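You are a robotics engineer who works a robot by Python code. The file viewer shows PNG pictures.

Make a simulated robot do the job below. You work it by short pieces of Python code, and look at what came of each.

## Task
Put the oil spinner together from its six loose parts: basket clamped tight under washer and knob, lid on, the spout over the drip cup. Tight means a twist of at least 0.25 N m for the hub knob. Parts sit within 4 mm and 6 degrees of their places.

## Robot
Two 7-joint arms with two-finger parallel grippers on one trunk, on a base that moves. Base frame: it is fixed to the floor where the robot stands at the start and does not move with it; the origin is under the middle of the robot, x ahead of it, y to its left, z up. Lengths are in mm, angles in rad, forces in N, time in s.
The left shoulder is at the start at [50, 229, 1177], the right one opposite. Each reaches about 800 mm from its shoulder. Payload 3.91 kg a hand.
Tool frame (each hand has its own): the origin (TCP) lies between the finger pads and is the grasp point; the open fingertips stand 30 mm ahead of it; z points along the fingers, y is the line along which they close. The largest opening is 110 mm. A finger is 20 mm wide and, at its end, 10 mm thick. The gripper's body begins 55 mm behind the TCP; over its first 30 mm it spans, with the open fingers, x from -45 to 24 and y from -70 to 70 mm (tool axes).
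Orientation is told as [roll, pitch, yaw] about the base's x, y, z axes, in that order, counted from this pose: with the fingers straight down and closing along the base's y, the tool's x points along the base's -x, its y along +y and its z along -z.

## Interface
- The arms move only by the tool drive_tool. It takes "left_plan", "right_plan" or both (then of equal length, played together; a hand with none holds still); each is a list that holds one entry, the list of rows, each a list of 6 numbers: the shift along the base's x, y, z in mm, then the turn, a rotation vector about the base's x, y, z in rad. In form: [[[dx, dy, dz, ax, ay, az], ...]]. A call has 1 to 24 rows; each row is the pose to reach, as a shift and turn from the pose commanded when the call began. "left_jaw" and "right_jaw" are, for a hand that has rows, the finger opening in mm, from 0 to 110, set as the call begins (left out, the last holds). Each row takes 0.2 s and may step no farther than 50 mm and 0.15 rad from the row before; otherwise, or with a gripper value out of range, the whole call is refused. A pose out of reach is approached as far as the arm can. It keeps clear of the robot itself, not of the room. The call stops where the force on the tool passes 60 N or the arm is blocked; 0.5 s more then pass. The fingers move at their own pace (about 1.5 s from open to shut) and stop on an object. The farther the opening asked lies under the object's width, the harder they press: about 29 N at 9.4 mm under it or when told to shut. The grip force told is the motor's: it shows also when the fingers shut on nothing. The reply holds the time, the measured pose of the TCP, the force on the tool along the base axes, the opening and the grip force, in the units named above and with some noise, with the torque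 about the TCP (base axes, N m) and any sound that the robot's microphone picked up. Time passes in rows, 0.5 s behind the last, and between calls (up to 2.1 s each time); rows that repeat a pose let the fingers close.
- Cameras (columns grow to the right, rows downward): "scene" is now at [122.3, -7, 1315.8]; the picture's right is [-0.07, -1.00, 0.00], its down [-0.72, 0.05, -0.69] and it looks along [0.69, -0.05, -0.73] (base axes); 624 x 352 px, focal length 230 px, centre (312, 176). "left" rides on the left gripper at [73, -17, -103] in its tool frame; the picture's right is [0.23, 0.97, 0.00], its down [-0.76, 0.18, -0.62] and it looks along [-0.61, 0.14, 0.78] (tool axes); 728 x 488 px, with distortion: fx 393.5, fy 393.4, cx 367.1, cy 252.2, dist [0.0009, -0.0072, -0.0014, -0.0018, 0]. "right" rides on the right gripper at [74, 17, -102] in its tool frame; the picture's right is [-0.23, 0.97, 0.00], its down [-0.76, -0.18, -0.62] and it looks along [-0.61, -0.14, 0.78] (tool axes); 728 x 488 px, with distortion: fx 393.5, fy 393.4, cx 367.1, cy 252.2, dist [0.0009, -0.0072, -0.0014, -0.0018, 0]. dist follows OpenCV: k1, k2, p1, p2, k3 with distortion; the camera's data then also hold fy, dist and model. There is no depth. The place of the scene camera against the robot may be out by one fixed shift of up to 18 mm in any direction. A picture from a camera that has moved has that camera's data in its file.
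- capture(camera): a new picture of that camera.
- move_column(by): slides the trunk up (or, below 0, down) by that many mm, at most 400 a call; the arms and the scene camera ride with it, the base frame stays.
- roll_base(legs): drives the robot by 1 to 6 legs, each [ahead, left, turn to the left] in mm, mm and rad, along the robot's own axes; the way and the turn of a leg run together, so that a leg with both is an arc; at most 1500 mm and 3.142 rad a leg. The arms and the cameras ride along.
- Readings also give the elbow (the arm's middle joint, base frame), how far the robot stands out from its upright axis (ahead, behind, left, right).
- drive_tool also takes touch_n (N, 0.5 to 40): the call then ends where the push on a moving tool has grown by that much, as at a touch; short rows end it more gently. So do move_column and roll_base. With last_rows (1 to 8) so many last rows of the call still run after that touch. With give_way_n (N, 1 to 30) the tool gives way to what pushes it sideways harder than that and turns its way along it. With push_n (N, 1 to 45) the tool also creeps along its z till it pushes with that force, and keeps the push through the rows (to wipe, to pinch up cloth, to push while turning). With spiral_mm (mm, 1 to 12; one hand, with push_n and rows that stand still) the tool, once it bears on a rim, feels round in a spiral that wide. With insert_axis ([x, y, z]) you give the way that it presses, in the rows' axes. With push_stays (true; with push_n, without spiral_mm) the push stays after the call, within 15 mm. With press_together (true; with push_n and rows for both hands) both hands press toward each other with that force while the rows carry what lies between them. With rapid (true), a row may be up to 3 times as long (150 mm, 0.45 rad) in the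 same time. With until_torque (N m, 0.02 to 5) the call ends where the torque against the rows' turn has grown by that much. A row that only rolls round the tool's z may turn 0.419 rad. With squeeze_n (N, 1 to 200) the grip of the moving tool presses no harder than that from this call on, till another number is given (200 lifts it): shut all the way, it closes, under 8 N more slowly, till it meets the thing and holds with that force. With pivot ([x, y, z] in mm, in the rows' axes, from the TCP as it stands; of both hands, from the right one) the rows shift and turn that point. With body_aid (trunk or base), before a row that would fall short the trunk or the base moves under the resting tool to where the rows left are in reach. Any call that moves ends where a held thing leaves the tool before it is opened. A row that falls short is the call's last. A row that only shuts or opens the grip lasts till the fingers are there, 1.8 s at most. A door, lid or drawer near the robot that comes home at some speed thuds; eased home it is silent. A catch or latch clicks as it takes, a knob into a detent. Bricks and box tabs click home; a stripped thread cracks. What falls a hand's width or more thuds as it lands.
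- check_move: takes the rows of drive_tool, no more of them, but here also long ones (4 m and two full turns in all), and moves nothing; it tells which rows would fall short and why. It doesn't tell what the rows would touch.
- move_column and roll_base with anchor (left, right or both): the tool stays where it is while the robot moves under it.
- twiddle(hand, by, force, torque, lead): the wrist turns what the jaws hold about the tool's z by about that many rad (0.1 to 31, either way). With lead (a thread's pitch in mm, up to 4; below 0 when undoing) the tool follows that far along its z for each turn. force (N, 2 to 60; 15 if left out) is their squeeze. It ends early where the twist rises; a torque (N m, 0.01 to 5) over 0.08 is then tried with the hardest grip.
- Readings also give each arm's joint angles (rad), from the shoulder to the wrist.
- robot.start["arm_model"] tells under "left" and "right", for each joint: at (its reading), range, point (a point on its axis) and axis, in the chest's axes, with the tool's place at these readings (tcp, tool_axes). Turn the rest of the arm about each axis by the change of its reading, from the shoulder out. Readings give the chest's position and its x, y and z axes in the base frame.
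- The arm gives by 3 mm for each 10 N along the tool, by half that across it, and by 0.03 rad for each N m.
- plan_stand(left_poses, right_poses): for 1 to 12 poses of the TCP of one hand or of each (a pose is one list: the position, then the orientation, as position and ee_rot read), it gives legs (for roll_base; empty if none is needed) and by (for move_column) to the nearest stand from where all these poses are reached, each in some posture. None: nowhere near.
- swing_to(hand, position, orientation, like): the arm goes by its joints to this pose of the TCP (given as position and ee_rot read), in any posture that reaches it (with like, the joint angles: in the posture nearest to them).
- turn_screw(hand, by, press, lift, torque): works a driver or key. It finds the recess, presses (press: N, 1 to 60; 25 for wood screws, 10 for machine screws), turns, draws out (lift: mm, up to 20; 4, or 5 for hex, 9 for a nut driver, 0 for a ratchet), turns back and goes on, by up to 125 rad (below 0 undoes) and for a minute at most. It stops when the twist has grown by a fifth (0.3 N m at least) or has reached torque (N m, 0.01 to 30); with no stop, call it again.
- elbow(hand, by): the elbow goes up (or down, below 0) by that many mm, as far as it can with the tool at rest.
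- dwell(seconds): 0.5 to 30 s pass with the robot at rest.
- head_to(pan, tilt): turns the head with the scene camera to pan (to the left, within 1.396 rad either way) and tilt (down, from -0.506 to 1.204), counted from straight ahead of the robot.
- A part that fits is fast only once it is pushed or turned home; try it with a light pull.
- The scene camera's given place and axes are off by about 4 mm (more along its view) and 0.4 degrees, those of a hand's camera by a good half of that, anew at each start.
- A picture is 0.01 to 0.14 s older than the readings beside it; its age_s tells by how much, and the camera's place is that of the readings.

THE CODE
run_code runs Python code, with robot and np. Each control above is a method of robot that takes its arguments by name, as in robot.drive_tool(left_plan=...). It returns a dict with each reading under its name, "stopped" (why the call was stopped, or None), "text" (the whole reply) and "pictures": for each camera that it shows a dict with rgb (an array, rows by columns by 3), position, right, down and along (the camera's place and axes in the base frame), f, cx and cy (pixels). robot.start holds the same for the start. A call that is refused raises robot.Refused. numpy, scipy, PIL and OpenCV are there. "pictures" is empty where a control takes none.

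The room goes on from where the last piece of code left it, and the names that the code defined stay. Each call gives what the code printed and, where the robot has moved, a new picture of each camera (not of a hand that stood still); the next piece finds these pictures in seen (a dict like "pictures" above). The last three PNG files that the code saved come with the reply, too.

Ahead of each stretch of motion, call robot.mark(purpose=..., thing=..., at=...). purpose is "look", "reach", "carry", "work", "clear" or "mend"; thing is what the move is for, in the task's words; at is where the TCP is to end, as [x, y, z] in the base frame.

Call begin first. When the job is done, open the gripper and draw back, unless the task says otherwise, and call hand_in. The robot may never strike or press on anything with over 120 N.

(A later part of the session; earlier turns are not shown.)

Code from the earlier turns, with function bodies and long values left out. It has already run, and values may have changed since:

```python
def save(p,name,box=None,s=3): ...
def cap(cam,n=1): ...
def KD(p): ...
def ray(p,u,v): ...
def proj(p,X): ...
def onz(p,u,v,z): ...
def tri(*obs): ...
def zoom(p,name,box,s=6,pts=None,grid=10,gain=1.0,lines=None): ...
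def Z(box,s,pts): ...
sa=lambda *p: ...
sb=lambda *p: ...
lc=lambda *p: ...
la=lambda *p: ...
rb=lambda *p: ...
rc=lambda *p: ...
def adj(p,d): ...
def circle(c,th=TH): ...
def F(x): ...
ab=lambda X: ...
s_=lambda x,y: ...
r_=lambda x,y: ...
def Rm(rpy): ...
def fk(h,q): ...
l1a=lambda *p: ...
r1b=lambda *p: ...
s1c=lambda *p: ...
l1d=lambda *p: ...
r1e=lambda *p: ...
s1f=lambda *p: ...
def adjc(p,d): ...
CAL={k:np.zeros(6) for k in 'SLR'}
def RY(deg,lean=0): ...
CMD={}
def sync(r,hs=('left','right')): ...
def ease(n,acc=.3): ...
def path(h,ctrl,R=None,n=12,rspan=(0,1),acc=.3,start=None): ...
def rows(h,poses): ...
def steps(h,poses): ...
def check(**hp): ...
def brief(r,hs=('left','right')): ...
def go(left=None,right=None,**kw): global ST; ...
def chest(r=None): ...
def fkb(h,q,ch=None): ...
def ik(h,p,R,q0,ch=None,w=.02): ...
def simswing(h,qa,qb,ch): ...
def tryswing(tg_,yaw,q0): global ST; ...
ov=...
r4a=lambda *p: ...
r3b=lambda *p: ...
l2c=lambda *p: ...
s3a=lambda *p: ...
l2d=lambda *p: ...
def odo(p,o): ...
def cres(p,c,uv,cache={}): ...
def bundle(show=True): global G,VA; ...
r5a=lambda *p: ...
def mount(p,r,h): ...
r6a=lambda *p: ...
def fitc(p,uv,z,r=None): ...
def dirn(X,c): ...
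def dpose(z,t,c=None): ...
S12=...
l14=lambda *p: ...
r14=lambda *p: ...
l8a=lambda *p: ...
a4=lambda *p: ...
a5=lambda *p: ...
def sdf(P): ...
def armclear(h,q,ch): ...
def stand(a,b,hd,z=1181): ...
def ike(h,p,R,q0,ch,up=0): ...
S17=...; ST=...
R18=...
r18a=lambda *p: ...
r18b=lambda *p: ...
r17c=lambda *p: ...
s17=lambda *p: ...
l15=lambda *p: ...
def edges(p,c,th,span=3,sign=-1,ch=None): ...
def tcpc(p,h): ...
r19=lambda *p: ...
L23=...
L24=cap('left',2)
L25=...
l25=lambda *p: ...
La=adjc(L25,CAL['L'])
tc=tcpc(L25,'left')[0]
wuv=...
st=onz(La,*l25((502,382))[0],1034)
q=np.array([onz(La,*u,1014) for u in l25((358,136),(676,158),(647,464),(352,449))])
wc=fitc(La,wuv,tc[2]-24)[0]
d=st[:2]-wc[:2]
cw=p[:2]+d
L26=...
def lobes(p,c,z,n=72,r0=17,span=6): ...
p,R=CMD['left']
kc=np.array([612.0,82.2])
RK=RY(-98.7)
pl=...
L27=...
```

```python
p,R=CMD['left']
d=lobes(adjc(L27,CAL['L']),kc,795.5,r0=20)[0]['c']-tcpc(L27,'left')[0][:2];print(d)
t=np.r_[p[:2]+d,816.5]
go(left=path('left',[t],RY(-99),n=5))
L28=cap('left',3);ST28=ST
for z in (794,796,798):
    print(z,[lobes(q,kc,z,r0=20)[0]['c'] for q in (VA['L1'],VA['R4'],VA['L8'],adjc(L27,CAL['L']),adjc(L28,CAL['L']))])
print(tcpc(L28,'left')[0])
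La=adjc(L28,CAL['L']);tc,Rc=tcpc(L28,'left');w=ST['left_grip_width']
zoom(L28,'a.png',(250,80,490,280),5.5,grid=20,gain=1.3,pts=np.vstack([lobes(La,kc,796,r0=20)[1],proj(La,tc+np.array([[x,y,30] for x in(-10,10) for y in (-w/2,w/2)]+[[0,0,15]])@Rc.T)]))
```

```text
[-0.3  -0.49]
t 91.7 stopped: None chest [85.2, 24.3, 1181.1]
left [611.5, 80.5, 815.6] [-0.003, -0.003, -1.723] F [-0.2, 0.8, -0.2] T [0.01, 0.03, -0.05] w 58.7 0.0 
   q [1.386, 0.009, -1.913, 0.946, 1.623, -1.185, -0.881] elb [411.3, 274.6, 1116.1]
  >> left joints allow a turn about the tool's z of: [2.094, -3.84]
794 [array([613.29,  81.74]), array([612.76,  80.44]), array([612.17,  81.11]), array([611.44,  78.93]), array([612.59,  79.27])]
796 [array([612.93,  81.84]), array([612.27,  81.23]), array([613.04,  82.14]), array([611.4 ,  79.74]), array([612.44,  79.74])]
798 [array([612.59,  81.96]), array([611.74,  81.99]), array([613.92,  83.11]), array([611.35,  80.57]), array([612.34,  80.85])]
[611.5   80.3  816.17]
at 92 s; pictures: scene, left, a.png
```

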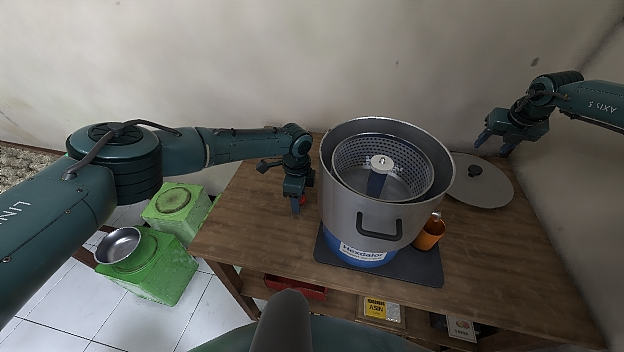

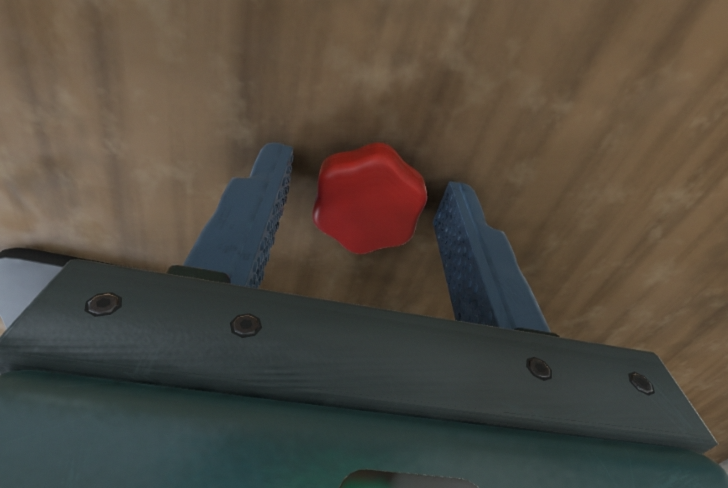

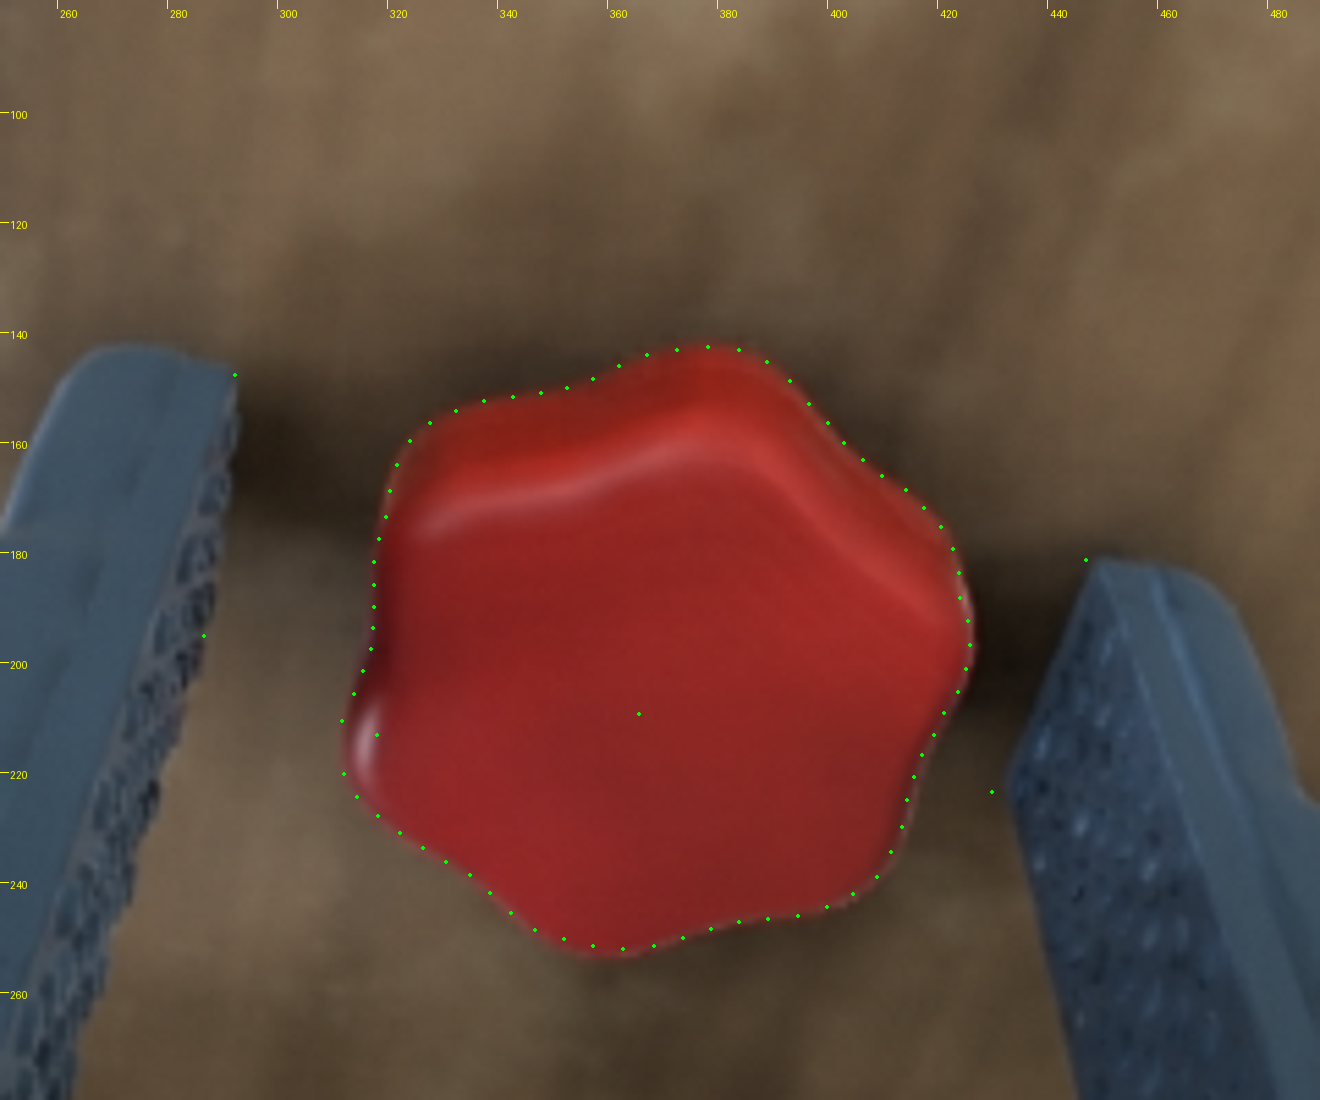

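```python
p,R=CMD['left'];p=p+[.7,-.5,0]
go(left=[(p,R)]*3,left_jaw=0)
L29=cap('left',3);ST29=ST
if 33<ST['left_grip_width']<42 and ST['left_gripper_force']>10:
    sh=np.array([528.6,-87.8])
    for yaw,n,rs in ((85,19,(.25,1)),(20,24,(.12,1))):
        pl=path('left',[p+[0,0,50],p+[12,45,170],p+[5,30,320],[*sh,1140],[*sh,1138]],RY(yaw),n=n,acc=.22,rspan=rs)
        cl=[min(armclear('left',ike('left',p_,R_,list(ST['left_joint angles'][:6])+[R_.as_euler('xyz')[2]+1],chest(),40)[0],chest()).values()) for p_,R_ in pl];print(cl)
        print([int(sdf(p_+R_.apply([[x,y,37] for x in(-20,20) for y in (-35,35)])).min()) for p_,R_ in pl])
        if min(cl)>=18 and check(left=pl):
            robot.mark(purpose="carry",thing="hub knob",at=[528.6,-87.8,1068])
            try: go(left=pl)
            except robot.Refused as e: print('refused',e);continue
            L30=cap('left',4);S30=cap('scene',4);ST30=ST
            zoom(L30,'a.png',(280,60,460,270),5,grid=20,gain=1.2,pts=ov(L30,'L',['shafttop']))
            zoom(S30,'b.png',(350,80,430,180),10,pts=ov(S30,'S',['shafttop']),grid=20,gain=1.4)
            break
```

```text
t 92.9 stopped: None chest [85.2, 24.3, 1181.1]
left [613.9, 79.1, 815.3] [-0.003, -0.003, -1.723] F [0.6, 0.6, -0.8] T [-0.01, 0.0, 0.01] w 40.3 28.9 
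   q [1.384, 0.007, -1.911, 0.942, 1.623, -1.187, -0.883] elb [411.3, 274.6, 1116.1]
  >> left_mean force: [0.53, -0.22, 0.43]
  >> right_mean force: [-0.05, -0.08, -0.07]
  >> left joints allow a turn about the tool's z of: [2.094, -3.84]
[22, 23, 25, 31, 41, 54, 64, 69, 82, 100, 160, 158, 147, 146, 146, 147, 149, 151, 150]
[45, 46, 48, 54, 64, 78, 89, 83, 86, 100, 112, 120, 126, 129, 129, 134, 142, 146, 146]
left max step (np.float64(34.7), 0.276)
left hand would fall short: row 15, 16, 17, 18, 19 (row 15: joint 7 at its end (1 is at the shoulder); short by 22.0 mm and 0.175 rad; another posture of the arm reaches the last pose; with body_aid the robot looks for a place from which the rows are in reach)
[22, 22, 23, 26, 31, 37, 46, 48, 47, 50, 64, 85, 106, 123, 136, 143, 145, 146, 146, 147, 148, 149, 151, 151]
[45, 45, 46, 49, 53, 57, 63, 68, 71, 72, 78, 91, 104, 114, 120, 124, 129, 128, 129, 132, 138, 143, 146, 146]
left max step (np.float64(27.5), 0.126)
every row is in reach
t 98.1 stopped: None chest [86.2, 22.8, 1179.1]
left [527.0, -89.8, 1135.9] [-0.001, -0.001, 0.353] F [-0.8, 0.3, -0.2] T [0.01, -0.02, -0.01] w 40.3 29.2 
   q [2.058, -0.319, -1.756, 0.939, 2.14, -1.585, 1.456] elb [376.4, 169.3, 1312.0]
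  >> left joints allow a turn about the tool's z of: [4.538, -1.571]
at 98 s; pictures: scene, left, a.png, b.png
```

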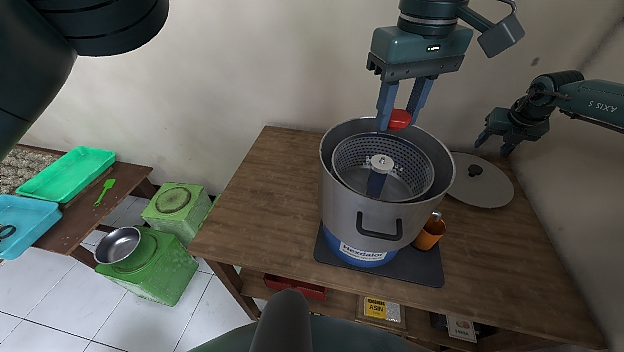

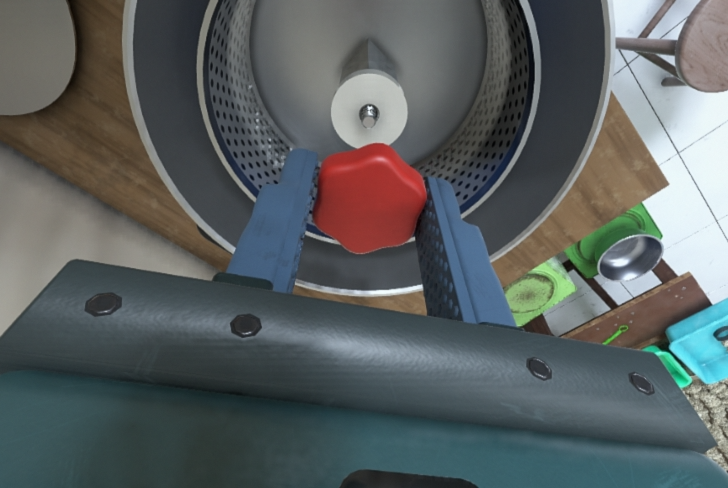

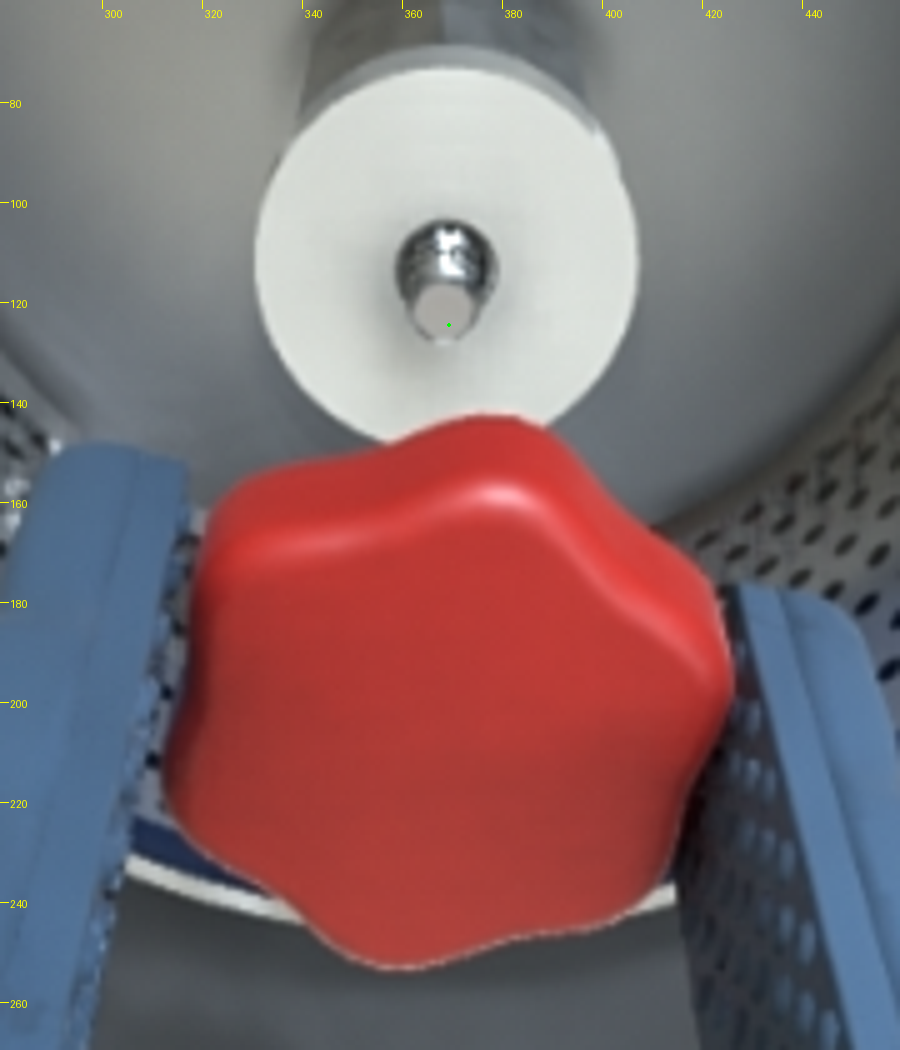

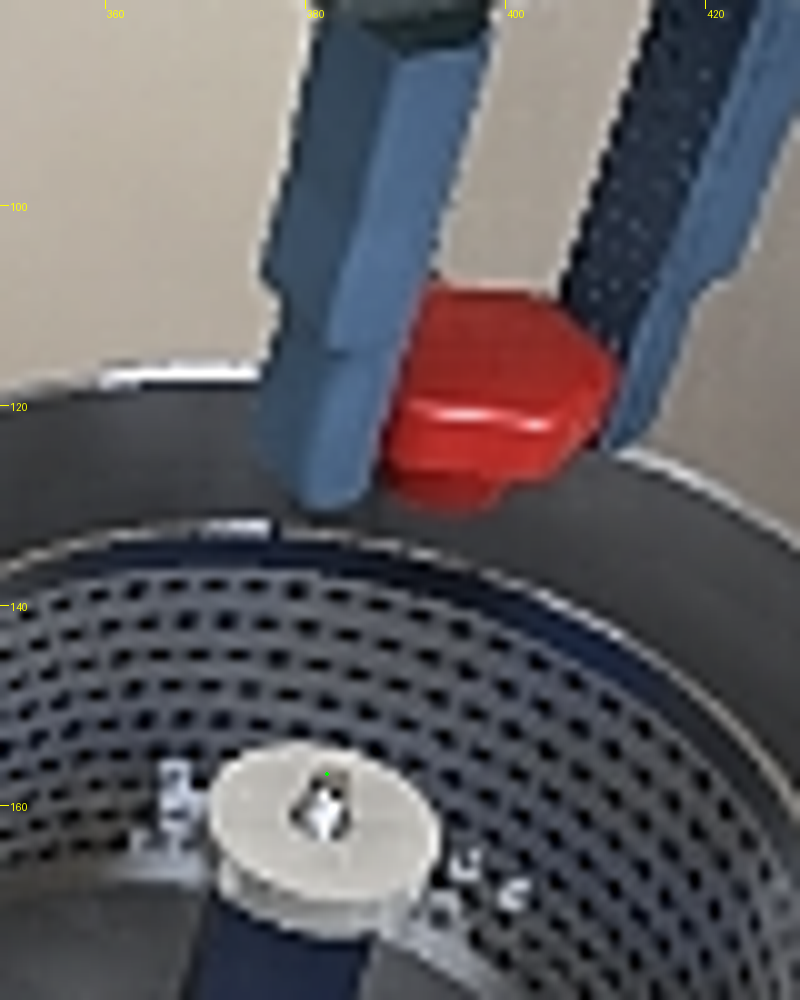

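```python
La=adjc(L30,CAL['L']);tc=tcpc(L30,'left')[0]
st=onz(La,*Z((280,60),5,[(444,310)])[0],1034);kk=lobes(La,tc[:2],tc[2]-20.2,r0=20)[0];print(tc,st,kk)
d=st[:2]-kk['c'];p,R=CMD['left'];ck=p[:2]+d;print('shift',d,ck)
pl=path('left',[np.r_[ck,1110],np.r_[ck,1077]],RY(85),n=11,acc=.28)
if np.linalg.norm(d)<4 and check(left=pl) and steps('left',pl)[1]<.15:
    go(left=pl)
    L31=cap('left',2);S31=cap('scene',4)
    zoom(S31,'b.png',(350,120,420,190),12,pts=ov(S31,'S',['shafttop']),grid=20,gain=1.4)
    La=adjc(L31,CAL['L']);tc=tcpc(L31,'left')[0];print(tc,lobes(La,tc[:2],tc[2]-20.2,r0=20)[0])
    th=np.radians(np.r_[-20:60:8,135:215:8]);uv=edges(La,[*sh,1021,93],th,span=3);print('basket rim',fitc(La,uv,1021))
    zoom(L31,'a.png',(100,0,640,320),2.8,grid=20,gain=1.2,pts=uv)
```

```text
[ 527.76  -89.5  1137.15] [ 528.33  -87.97 1034.  ] {'r': np.float64(21.42), 'c': array([527.86, -88.35]), 'amp': np.float64(1.0), 'lobe': np.float64(20.0)}
shift [0.46 0.39] [529.06 -87.41]
left max step (np.float64(7.7), 0.143)
every row is in reach
t 100.5 stopped: None chest [86.2, 22.9, 1178.7]
left [529.4, -88.3, 1076.4] [-0.005, -0.004, 1.479] F [0.4, 0.2, -0.5] T [-0.02, 0.01, -0.02] w 40.3 29.3 
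   q [2.058, -0.333, -1.95, 1.031, 2.248, -1.395, 2.576] elb [376.8, 166.3, 1308.7]
  >> left joints allow a turn about the tool's z of: [5.585, -0.349]
[ 528.37  -89.22 1076.9 ] {'r': np.float64(21.42), 'c': array([527.28, -88.5 ]), 'amp': np.float64(1.04), 'lobe': np.float64(24.8)}
basket rim (array([527.69, -87.33,  93.41]), np.float64(3.41))
at 101 s; pictures: scene, left, b.png, a.png
```

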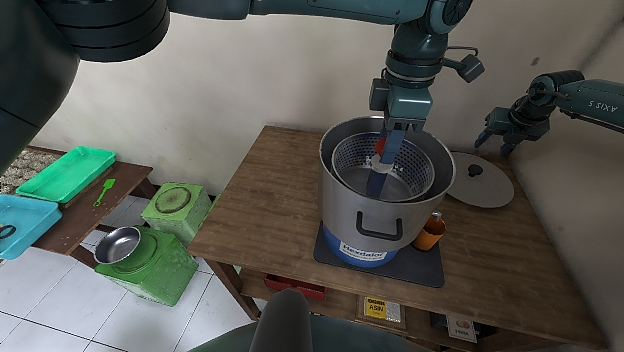

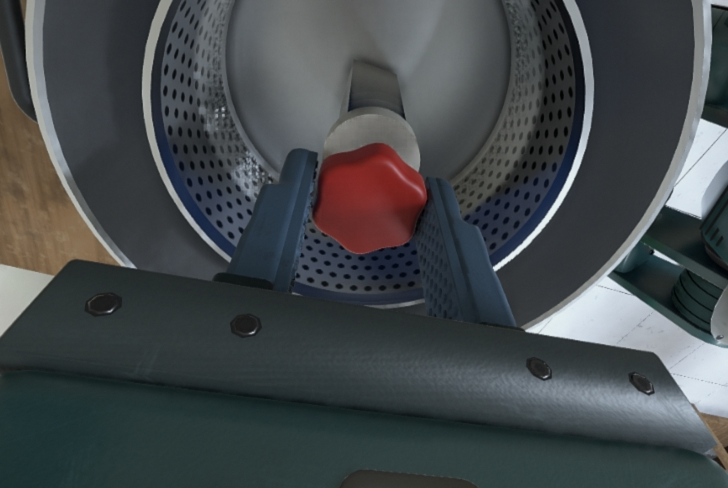

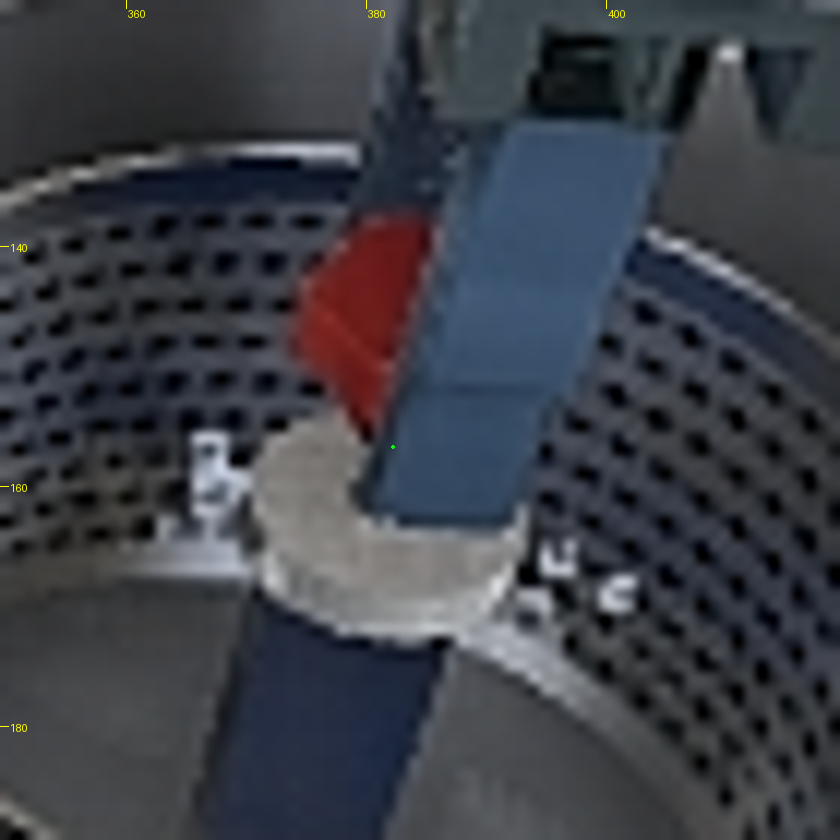

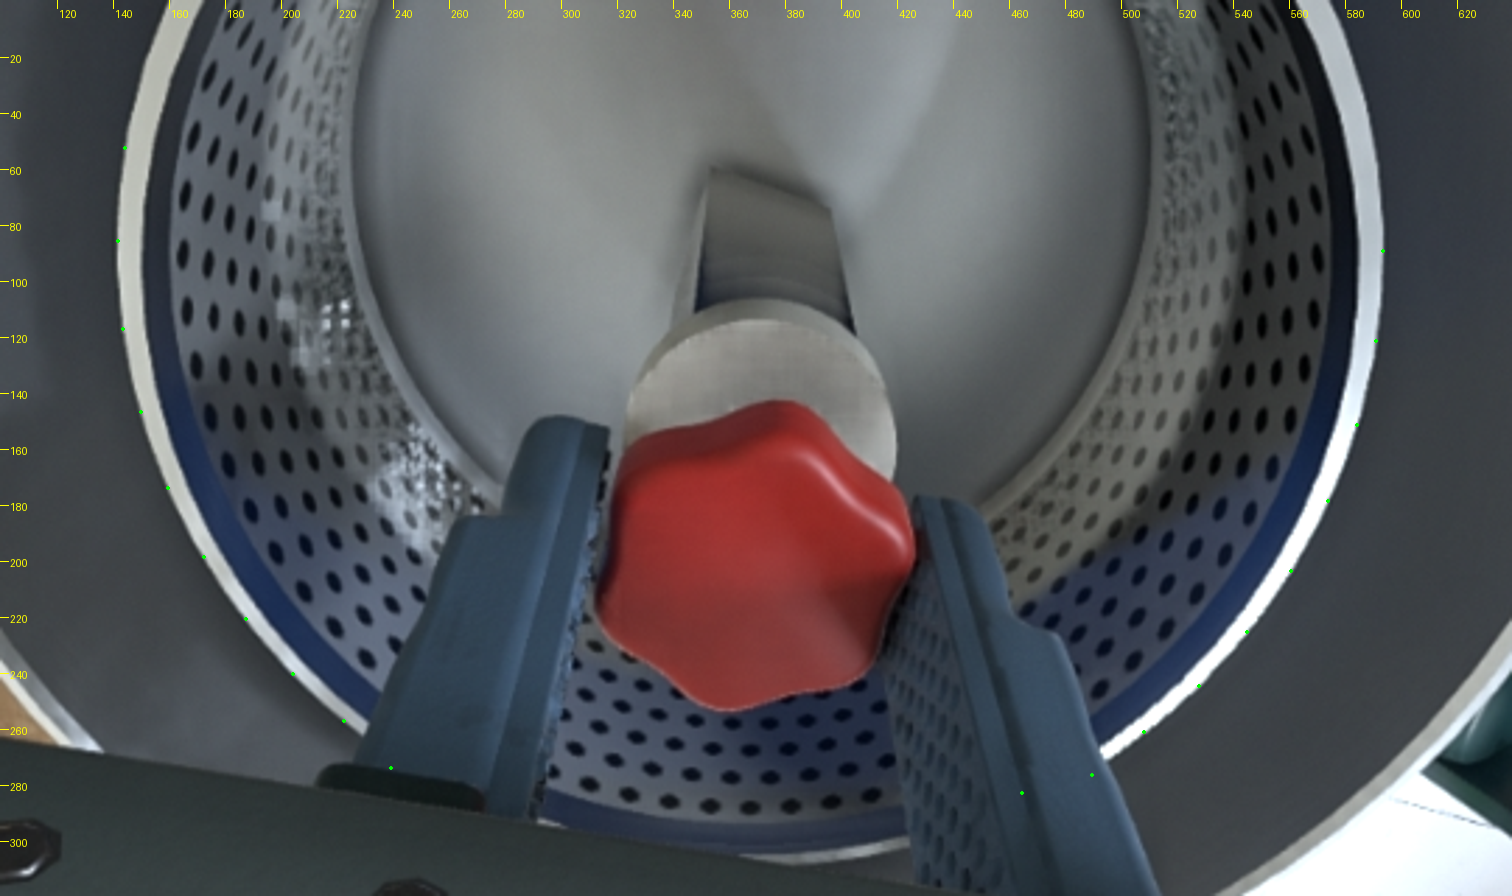

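```python
p,R=CMD['left'];ck=p[:2]+[0,.4]
go(left=[(np.r_[ck,z],R) for z in (1074.5,1072.5,1071,1069.5,1068,1066.5,1065,1063.5,1062,1060.5,1059)],touch_n=5)
L32=cap('left',2);print(tcpc(L32,'left')[0])
```

```text
t 102.8 stopped: stopped in row 9 (left hand): the force on the tool changed by as much as was asked; the commanded pose now lies on the row's line, as far along as the tool got chest [86.2, 22.9, 1178.6]
left [529.1, -88.1, 1067.2] [-0.003, -0.006, 1.482] F [-0.3, 0.8, 0.2] T [0.05, 0.01, -0.03] w 40.3 29.6 
   q [2.039, -0.328, -1.957, 1.047, 2.232, -1.377, 2.587] elb [381.4, 168.0, 1303.4]
  >> left joints allow a turn about the tool's z of: [5.585, -0.349]
  >> stopped in row 9 (left hand): the force on the tool changed by as much as was asked; the commanded pose now lies on the row's line, as far along as the tool got
[ 529.65  -87.76 1067.09]
at 103 s; pictures: scene, left
```

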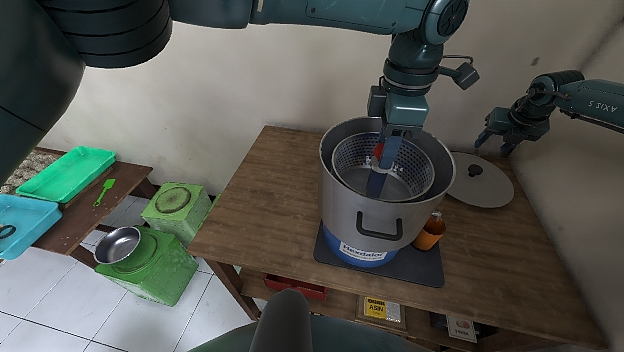

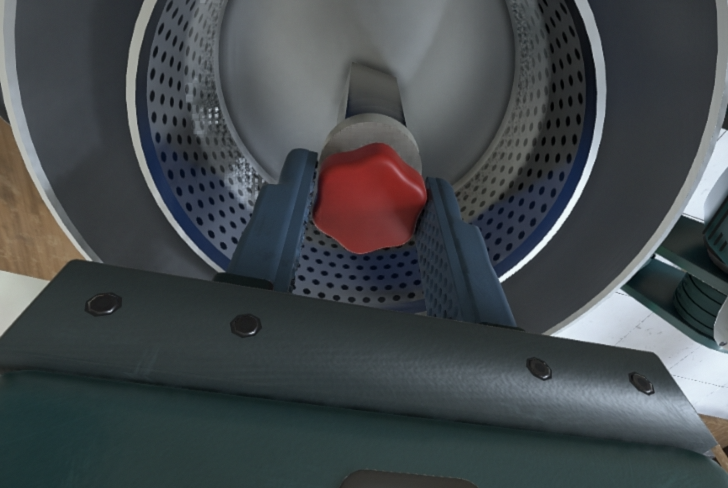

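```python
robot.mark(purpose="work",thing="hub knob",at=[529,-88,1060])
def roll(angs,dz=None,**kw):
    global ST
    dz=np.zeros(len(angs)) if dz is None else dz
    ST=robot.drive_tool(left_plan=[[[0,0,float(z),0,0,float(a)] for a,z in zip(angs,dz)]],**kw);sync(ST,['left']);brief(ST,['left']);return ST
roll(-5.236*ease(17,.2),push_n=5,until_torque=.3)
L33=cap('left',2);S33=cap('scene',4);print(tcpc(L33,'left')[0])
zoom(S33,'b.png',(340,120,430,210),10,pts=ov(S33,'S',['shafttop']),grid=20,gain=1.4)
```

```text
t 106.7 stopped: None chest [85.8, 23.1, 1178.7]
left [527.4, -88.0, 1065.1] [-0.001, -0.007, 2.536] F [-2.0, 0.7, 3.2] T [0.08, 0.01, 0.01] w 40.3 28.8 
   q [1.681, -0.288, -1.447, 1.038, 1.62, -1.71, -2.525] elb [407.3, 181.6, 1213.8]
  >> left joints allow a turn about the tool's z of: [0.349, -5.585]
[ 527.86  -88.53 1065.02]
at 107 s; pictures: scene, left, b.png
```

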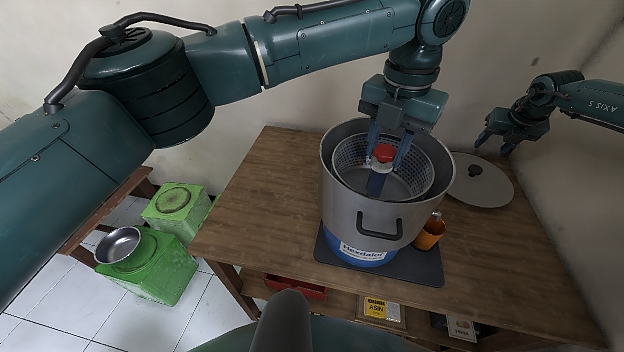

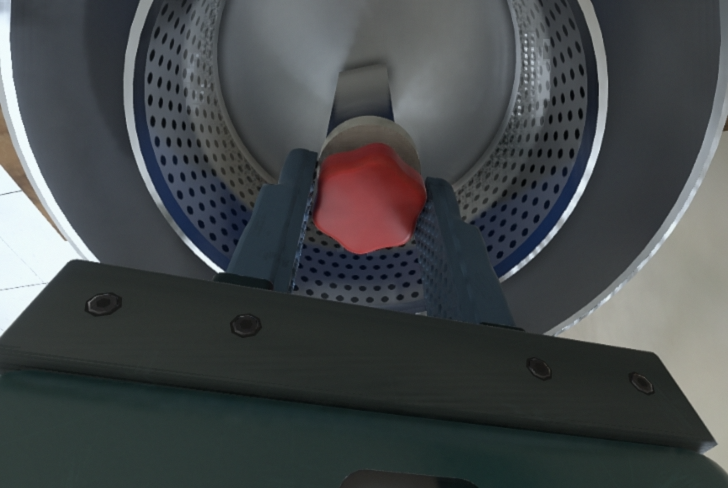

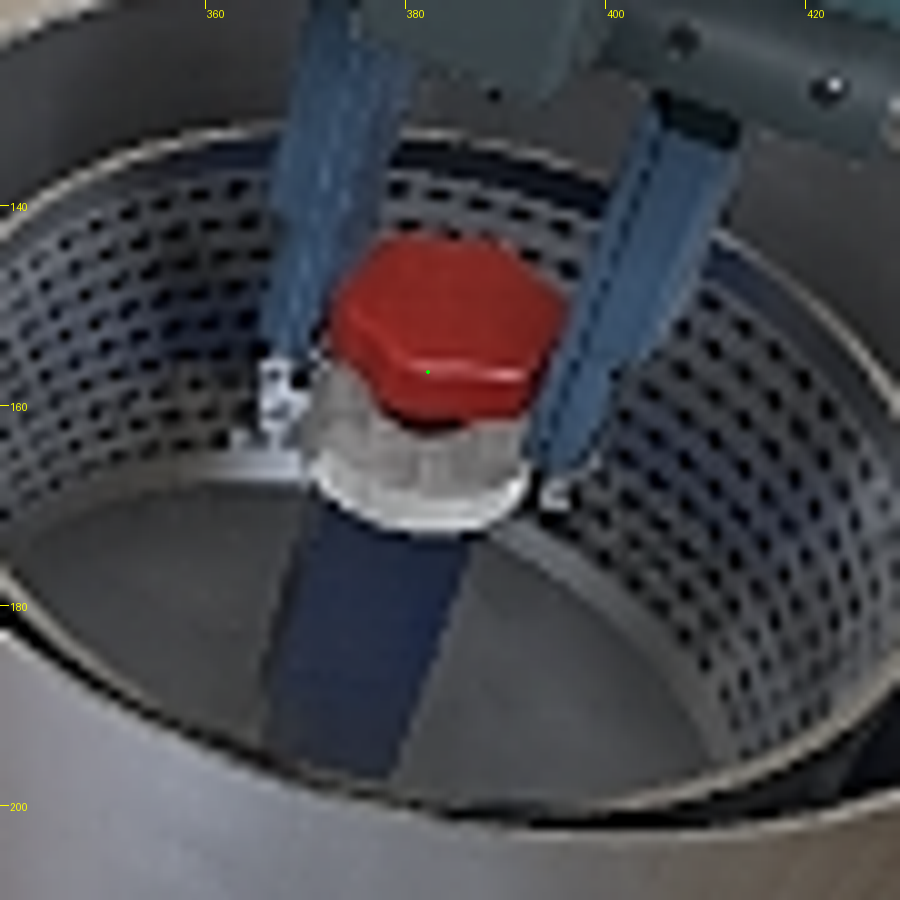

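```python
roll([0,0,0,0],dz=[1.5,2.8,2.8,2.8])
L34=cap('left',2);print(tcpc(L34,'left')[0])
def rimfit(L):
    La=adjc(L,CAL['L']);tc,Rc=tcpc(L,'left');yaw=np.arctan2(-Rc[1,0],-Rc[0,0])
    th=yaw+np.radians(np.r_[-105:-50:5,55:110:5]);uv=edges(La,[*sh,1021,93],th,span=2.5);c,e=fitc(La,uv,1021)
    hgt=(La['position'][2]-1021)*93.2/c[2]
    return 'cam over rim %.2f'%hgt,(c[:2]-tc[:2]).round(2),e
for L in (L31,L32,L33,L34): print(rimfit(L))
```

```text
t 107.6 stopped: None chest [86.0, 23.3, 1178.6]
left [527.5, -88.1, 1065.1] [-0.001, -0.011, 2.535] F [-2.3, 3.1, 0.1] T [0.02, 0.02, 0.02] w 40.3 29.0 
   q [1.681, -0.291, -1.445, 1.033, 1.62, -1.714, -2.527] elb [411.4, 183.2, 1215.1]
  >> left_mean force: [-2.69, 3.31, -0.17]
  >> right_mean force: [0.14, 0.11, 0.14]
  >> left joints allow a turn about the tool's z of: [0.349, -5.585]
[ 528.36  -88.09 1064.41]
('cam over rim 159.01', array([-0.81,  0.63]), np.float64(3.29))
('cam over rim 148.12', array([-0.52,  1.5 ]), np.float64(0.16))
('cam over rim 146.84', array([-0.31,  0.22]), np.float64(1.22))
('cam over rim 146.76', array([0.59, 0.06]), np.float64(1.0))
at 108 s; pictures: scene
```

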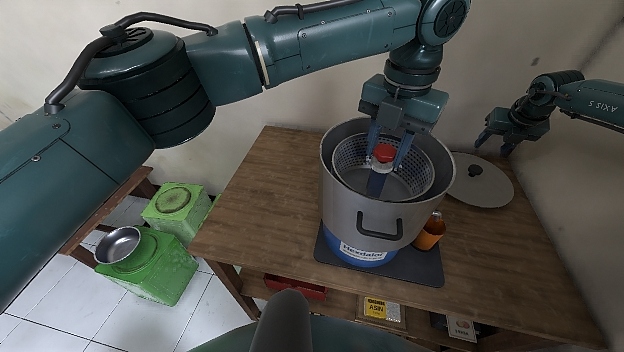

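```python
def stroke(dxy=(0,0),dz0=0,a=5.236,tq=.3):
    global ST
    s=ease(16,.18)
    ST=robot.drive_tool(left_plan=[[[0,0,0,0,0,0]]+[[float(dxy[0]*k),float(dxy[1]*k),float(dz0*k),0,0,float(a*k)] for k in s]],left_jaw=56);brief(ST,['left'])
    if ST['stopped']: return
    Lo=cap('left',1);La=adjc(Lo,CAL['L']);tc=tcpc(Lo,'left')[0];kk=lobes(La,tc[:2],tc[2]-20.2,r0=20)[0];print('open:',kk,kk['c']-tc[:2],rimfit(Lo))
    if np.linalg.norm(kk['c']-tc[:2])>4: return
    roll(np.r_[0,0,-a*ease(17,.2)],left_jaw=0,push_n=4,until_torque=tq)
    L=cap('left',2);print(tcpc(L,'left')[0],rimfit(L));return L
L35=stroke((-.4,.5))
```

```text
t 112.1 stopped: None chest [85.9, 22.7, 1178.9]
left [528.6, -88.6, 1065.7] [0.0, -0.006, 1.488] F [-0.5, 0.4, 0.2] T [-0.02, 0.01, 0.05] w 56.3 0.1 
   q [1.745, -0.283, -1.532, 1.042, 1.719, -1.649, 2.705] elb [409.8, 182.3, 1231.3]
  >> left joints allow a turn about the tool's z of: [5.585, -0.349]
open: {'r': np.float64(21.4), 'c': array([528.15, -86.94]), 'amp': np.float64(0.97), 'lobe': np.float64(25.4)} [-1.01  1.05] ('cam over rim 147.46', array([-0.06,  2.03]), np.float64(1.98))
t 117.3 stopped: None chest [85.8, 22.4, 1178.9]
left [527.9, -88.5, 1064.1] [0.0, -0.002, 2.53] F [1.7, -2.6, 2.9] T [0.03, -0.02, 0.07] w 39.8 28.9 
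   q [1.618, -0.293, -1.354, 1.047, 1.511, -1.77, -2.531] elb [409.1, 180.6, 1198.7]
  >> left joints allow a turn about the tool's z of: [0.349, -5.585]
[ 528.93  -89.76 1064.44] ('cam over rim 147.07', array([-0.53,  0.46]), np.float64(1.21))
at 117 s; pictures: scene
```

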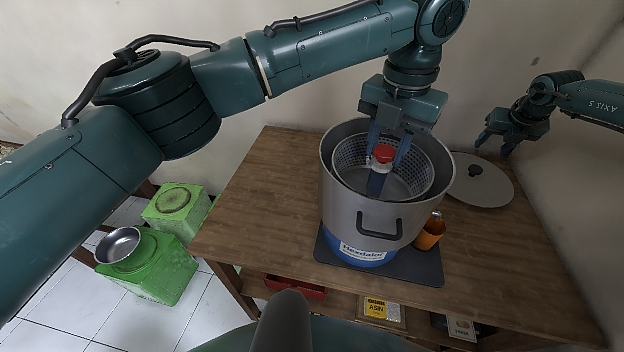

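```python
def rimfit(L):
    La=adjc(L,CAL['L']);tc,Rc=tcpc(L,'left');yaw=np.arctan2(-Rc[1,0],-Rc[0,0])
    th=yaw+np.radians(np.r_[-110:-60:3,65:115:3]);uv=edges(La,[*sh,1021,93.2],th,span=2.5);c,e=fitc(La,uv,1021)
    hgt=(La['position'][2]-1021)*93.2/c[2]
    return round(hgt,2),(c[:2]-tc[:2]).round(2),e
def redc(p,box):
    a=np.asarray(p['rgb'],float)[box[1]:box[3],box[0]:box[2]];m=np.clip(((a[...,0]-a[...,1])/(a[...,0]+a[...,1]+10)-.15)/.3,0,1)
    v,u=np.mgrid[box[1]:box[3],box[0]:box[2]];return round((m*u).sum()/m.sum(),2),round((m*v).sum()/m.sum(),2),round(m.sum())
for L in (L32,L33,L34,L35): print(rimfit(L),redc(L,(300,130,440,270)))
S35=cap('scene',4)
for S in (S33,S35): print(redc(S,(365,135,405,170)))
zoom(S35,'a.png',(340,120,430,210),10,pts=ov(S35,'S',['shafttop']),grid=20,gain=1.4)
zoom(L33,'b.png',(250,40,490,280),4,grid=20,gain=1.4)
zoom(L35,'c.png',(250,40,490,280),4,grid=20,gain=1.4)
```

```text
(np.float64(148.17), array([-0.48,  1.6 ]), np.float64(0.13)) (np.float64(367.78), np.float64(196.18), 7969)
(np.float64(146.79), array([-0.45,  0.28]), np.float64(0.12)) (np.float64(370.94), np.float64(193.71), 6650)
(np.float64(146.77), array([0.03, 0.3 ]), np.float64(0.18)) (np.float64(370.94), np.float64(193.69), 6630)
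(np.float64(147.02), array([-0.42,  0.34]), np.float64(0.12)) (np.float64(370.74), np.float64(193.77), 6538)
(np.float64(384.14), np.float64(152.55), 335)
(np.float64(383.81), np.float64(152.92), 333)
at 117 s; pictures: a.png, b.png, c.png
```

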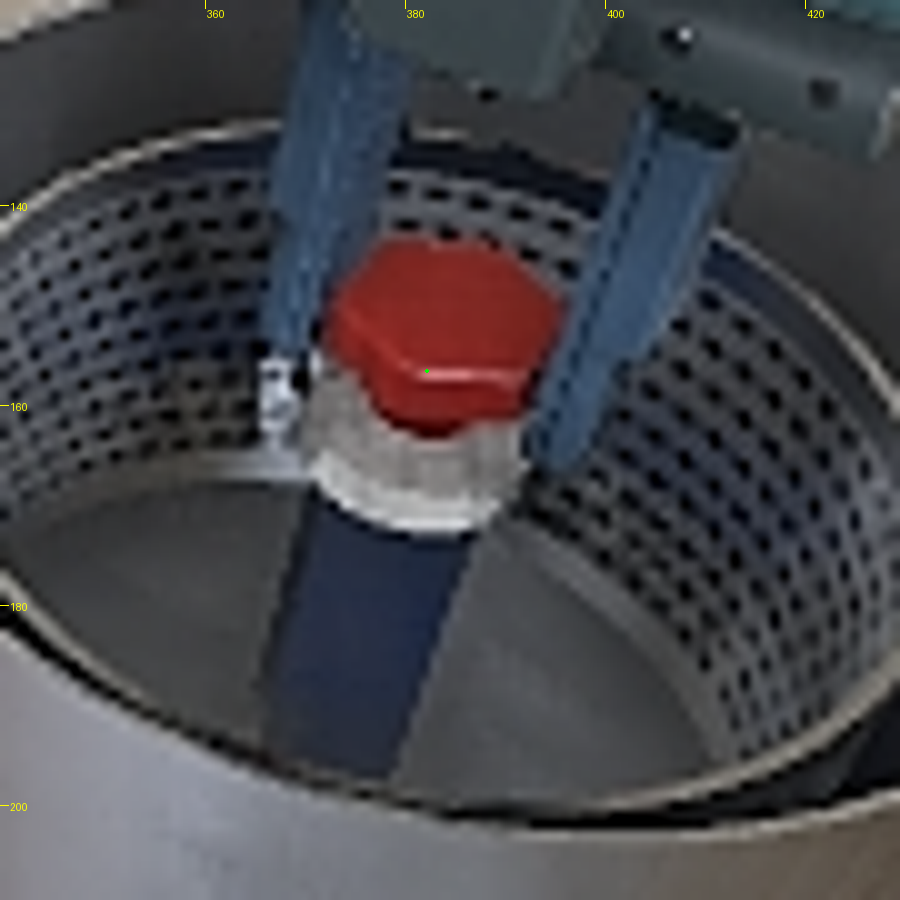

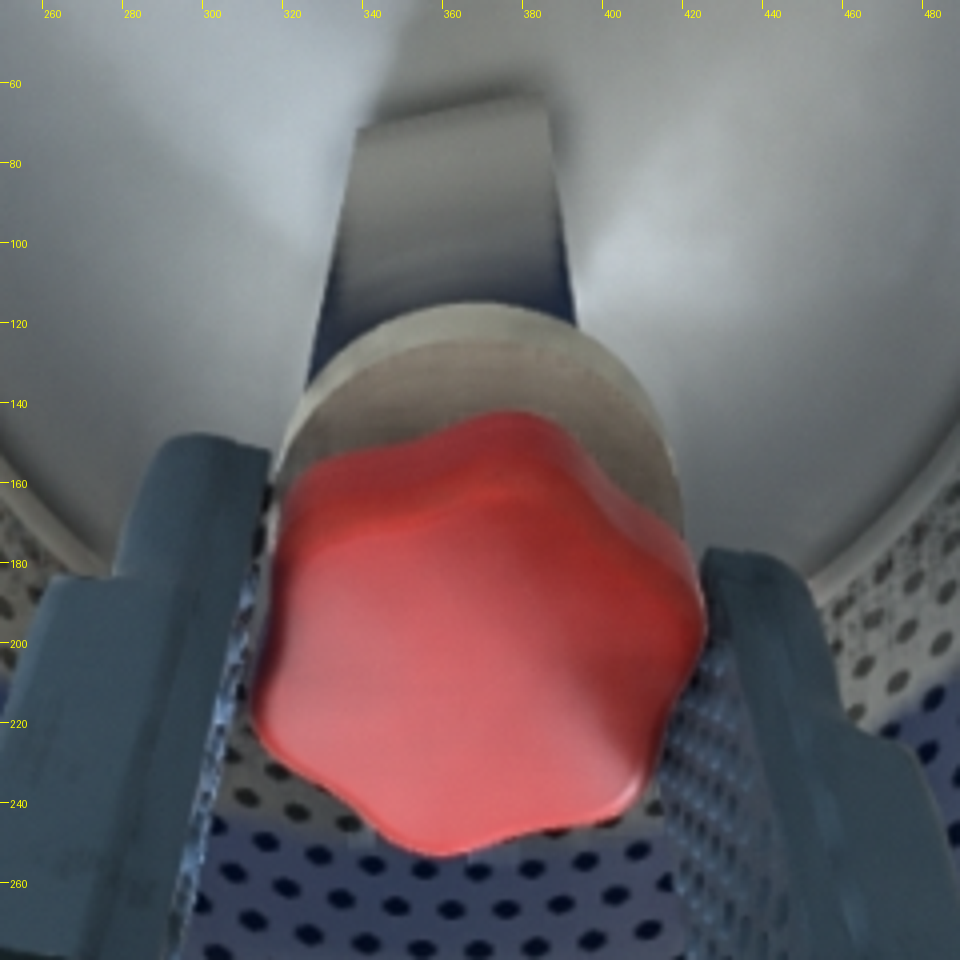

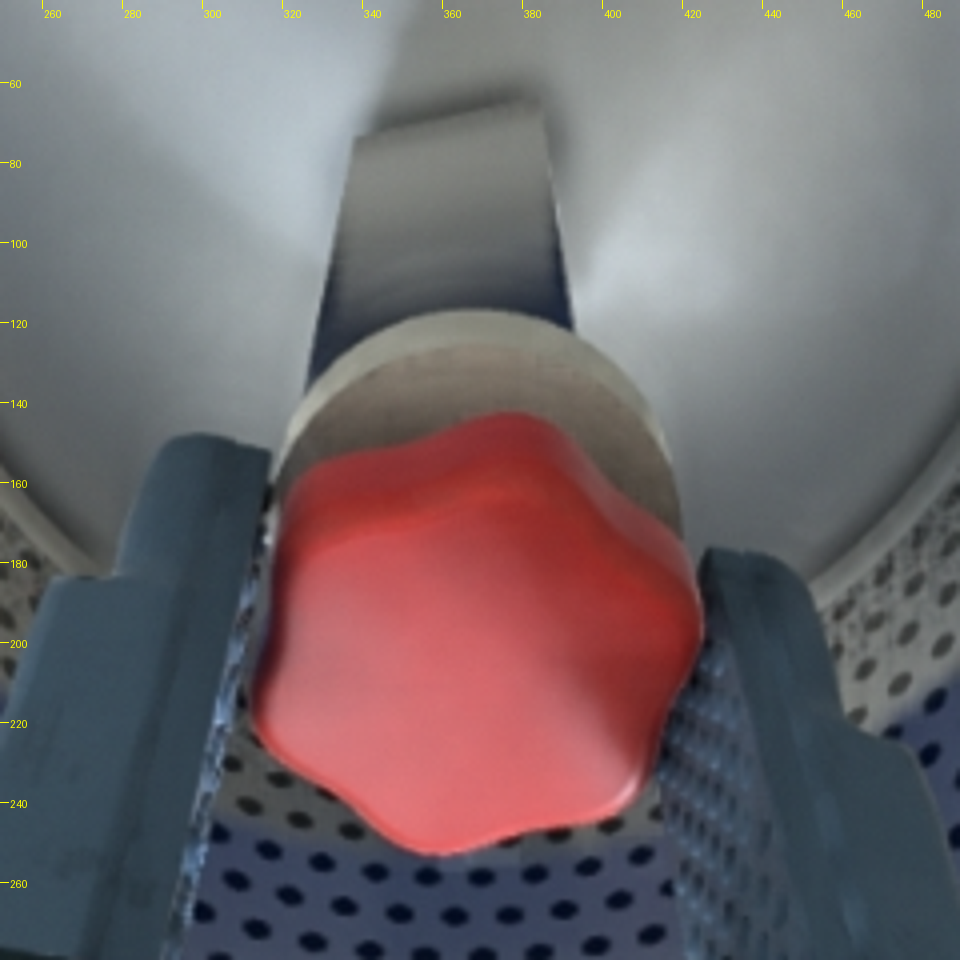

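```python
def stroke(a=5.236,tq=.18,dz0=0.):
    global ST
    f=np.array(ST['left_force'][:2]);dxy=np.clip(f*.08,-.4,.4)
    s=ease(16,.18)
    ST=robot.drive_tool(left_plan=[[[0,0,0,0,0,0]]+[[float(dxy[0]*k),float(dxy[1]*k),float(dz0*k),0,0,float(a*k)] for k in s]],left_jaw=54)
    if ST['stopped']: brief(ST,['left']);return False
    Lo=cap('left',1);La=adjc(Lo,CAL['L']);tc=tcpc(Lo,'left')[0];kk=lobes(La,tc[:2],tc[2]-20.2,r0=20)[0];print('open: lobe',kk['lobe'],kk['c']-tc[:2],rimfit(Lo))
    if np.linalg.norm(kk['c']-tc[:2])>4: return False
    roll(np.r_[0,0,0,-a*ease(18,.15)],left_jaw=0,squeeze_n=14,push_n=4,until_torque=tq)
    print('scene',redc(cap('scene',3),(365,135,405,170)))
    return not ST['stopped']
for i in range(3):
    if not stroke(): break
L36=cap('left',2);S36=cap('scene',4);print(rimfit(L36))
zoom(S36,'a.png',(340,120,430,210),10,pts=ov(S36,'S',['shafttop']),grid=20,gain=1.4)
zoom(L36,'c.png',(250,40,490,280),4,grid=20,gain=1.4)
```

```text
open: lobe 24.8 [-1.9   1.64] (np.float64(145.52), array([-0.8 ,  1.63]), np.float64(2.61))
t 126.9 stopped: None chest [85.9, 24.2, 1180.6]
left [528.7, -89.4, 1061.8] [-0.001, -0.006, 2.529] F [0.3, -0.1, 5.7] T [0.0, 0.02, -0.03] w 40.6 12.4 
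   q [1.595, -0.3, -1.337, 1.044, 1.48, -1.782, -2.532] elb [411.9, 181.1, 1192.7]
  >> left joints allow a turn about the tool's z of: [0.349, -5.585]
scene (np.float64(383.77), np.float64(153.99), 331)
open: lobe 28.4 [-1.69  2.22] (np.float64(142.81), array([-0.67,  1.22]), np.float64(0.28))
t 137.4 stopped: None chest [85.7, 24.2, 1181.1]
left [528.1, -87.8, 1058.3] [-0.001, -0.007, 2.532] F [-2.2, -0.7, 2.6] T [0.02, 0.05, 0.05] w 40.7 12.2 
   q [1.59, -0.3, -1.342, 1.044, 1.478, -1.778, -2.529] elb [411.6, 179.3, 1191.0]
  >> left joints allow a turn about the tool's z of: [0.349, -5.585]
scene (np.float64(383.62), np.float64(154.76), 335)
open: lobe -9.8 [-0.29  1.18] (np.float64(139.73), array([0.13, 1.5 ]), np.float64(0.17))
t 146.6 stopped: stopped in row 19 (left hand): the torque grew by the amount asked; the commanded pose is now the measured one chest [87.3, 24.3, 1179.1]
left [529.9, -88.3, 1056.5] [-0.004, -0.004, -2.839] F [0.7, -0.2, 0.2] T [0.05, 0.03, -0.1] w 40.2 12.5 
   q [1.578, -0.298, -1.332, 1.051, 1.461, -1.782, -1.616] elb [409.0, 181.3, 1191.9]
  >> left joints allow a turn about the tool's z of: [1.396, -4.712]
  >> stopped in row 19 (left hand): the torque grew by the amount asked; the commanded pose is now the measured one
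scene (np.float64(385.79), np.float64(154.93), 286)
(np.float64(138.62), array([-1.55, -0.79]), np.float64(0.21))
at 147 s; pictures: scene, left, a.png, c.png
```

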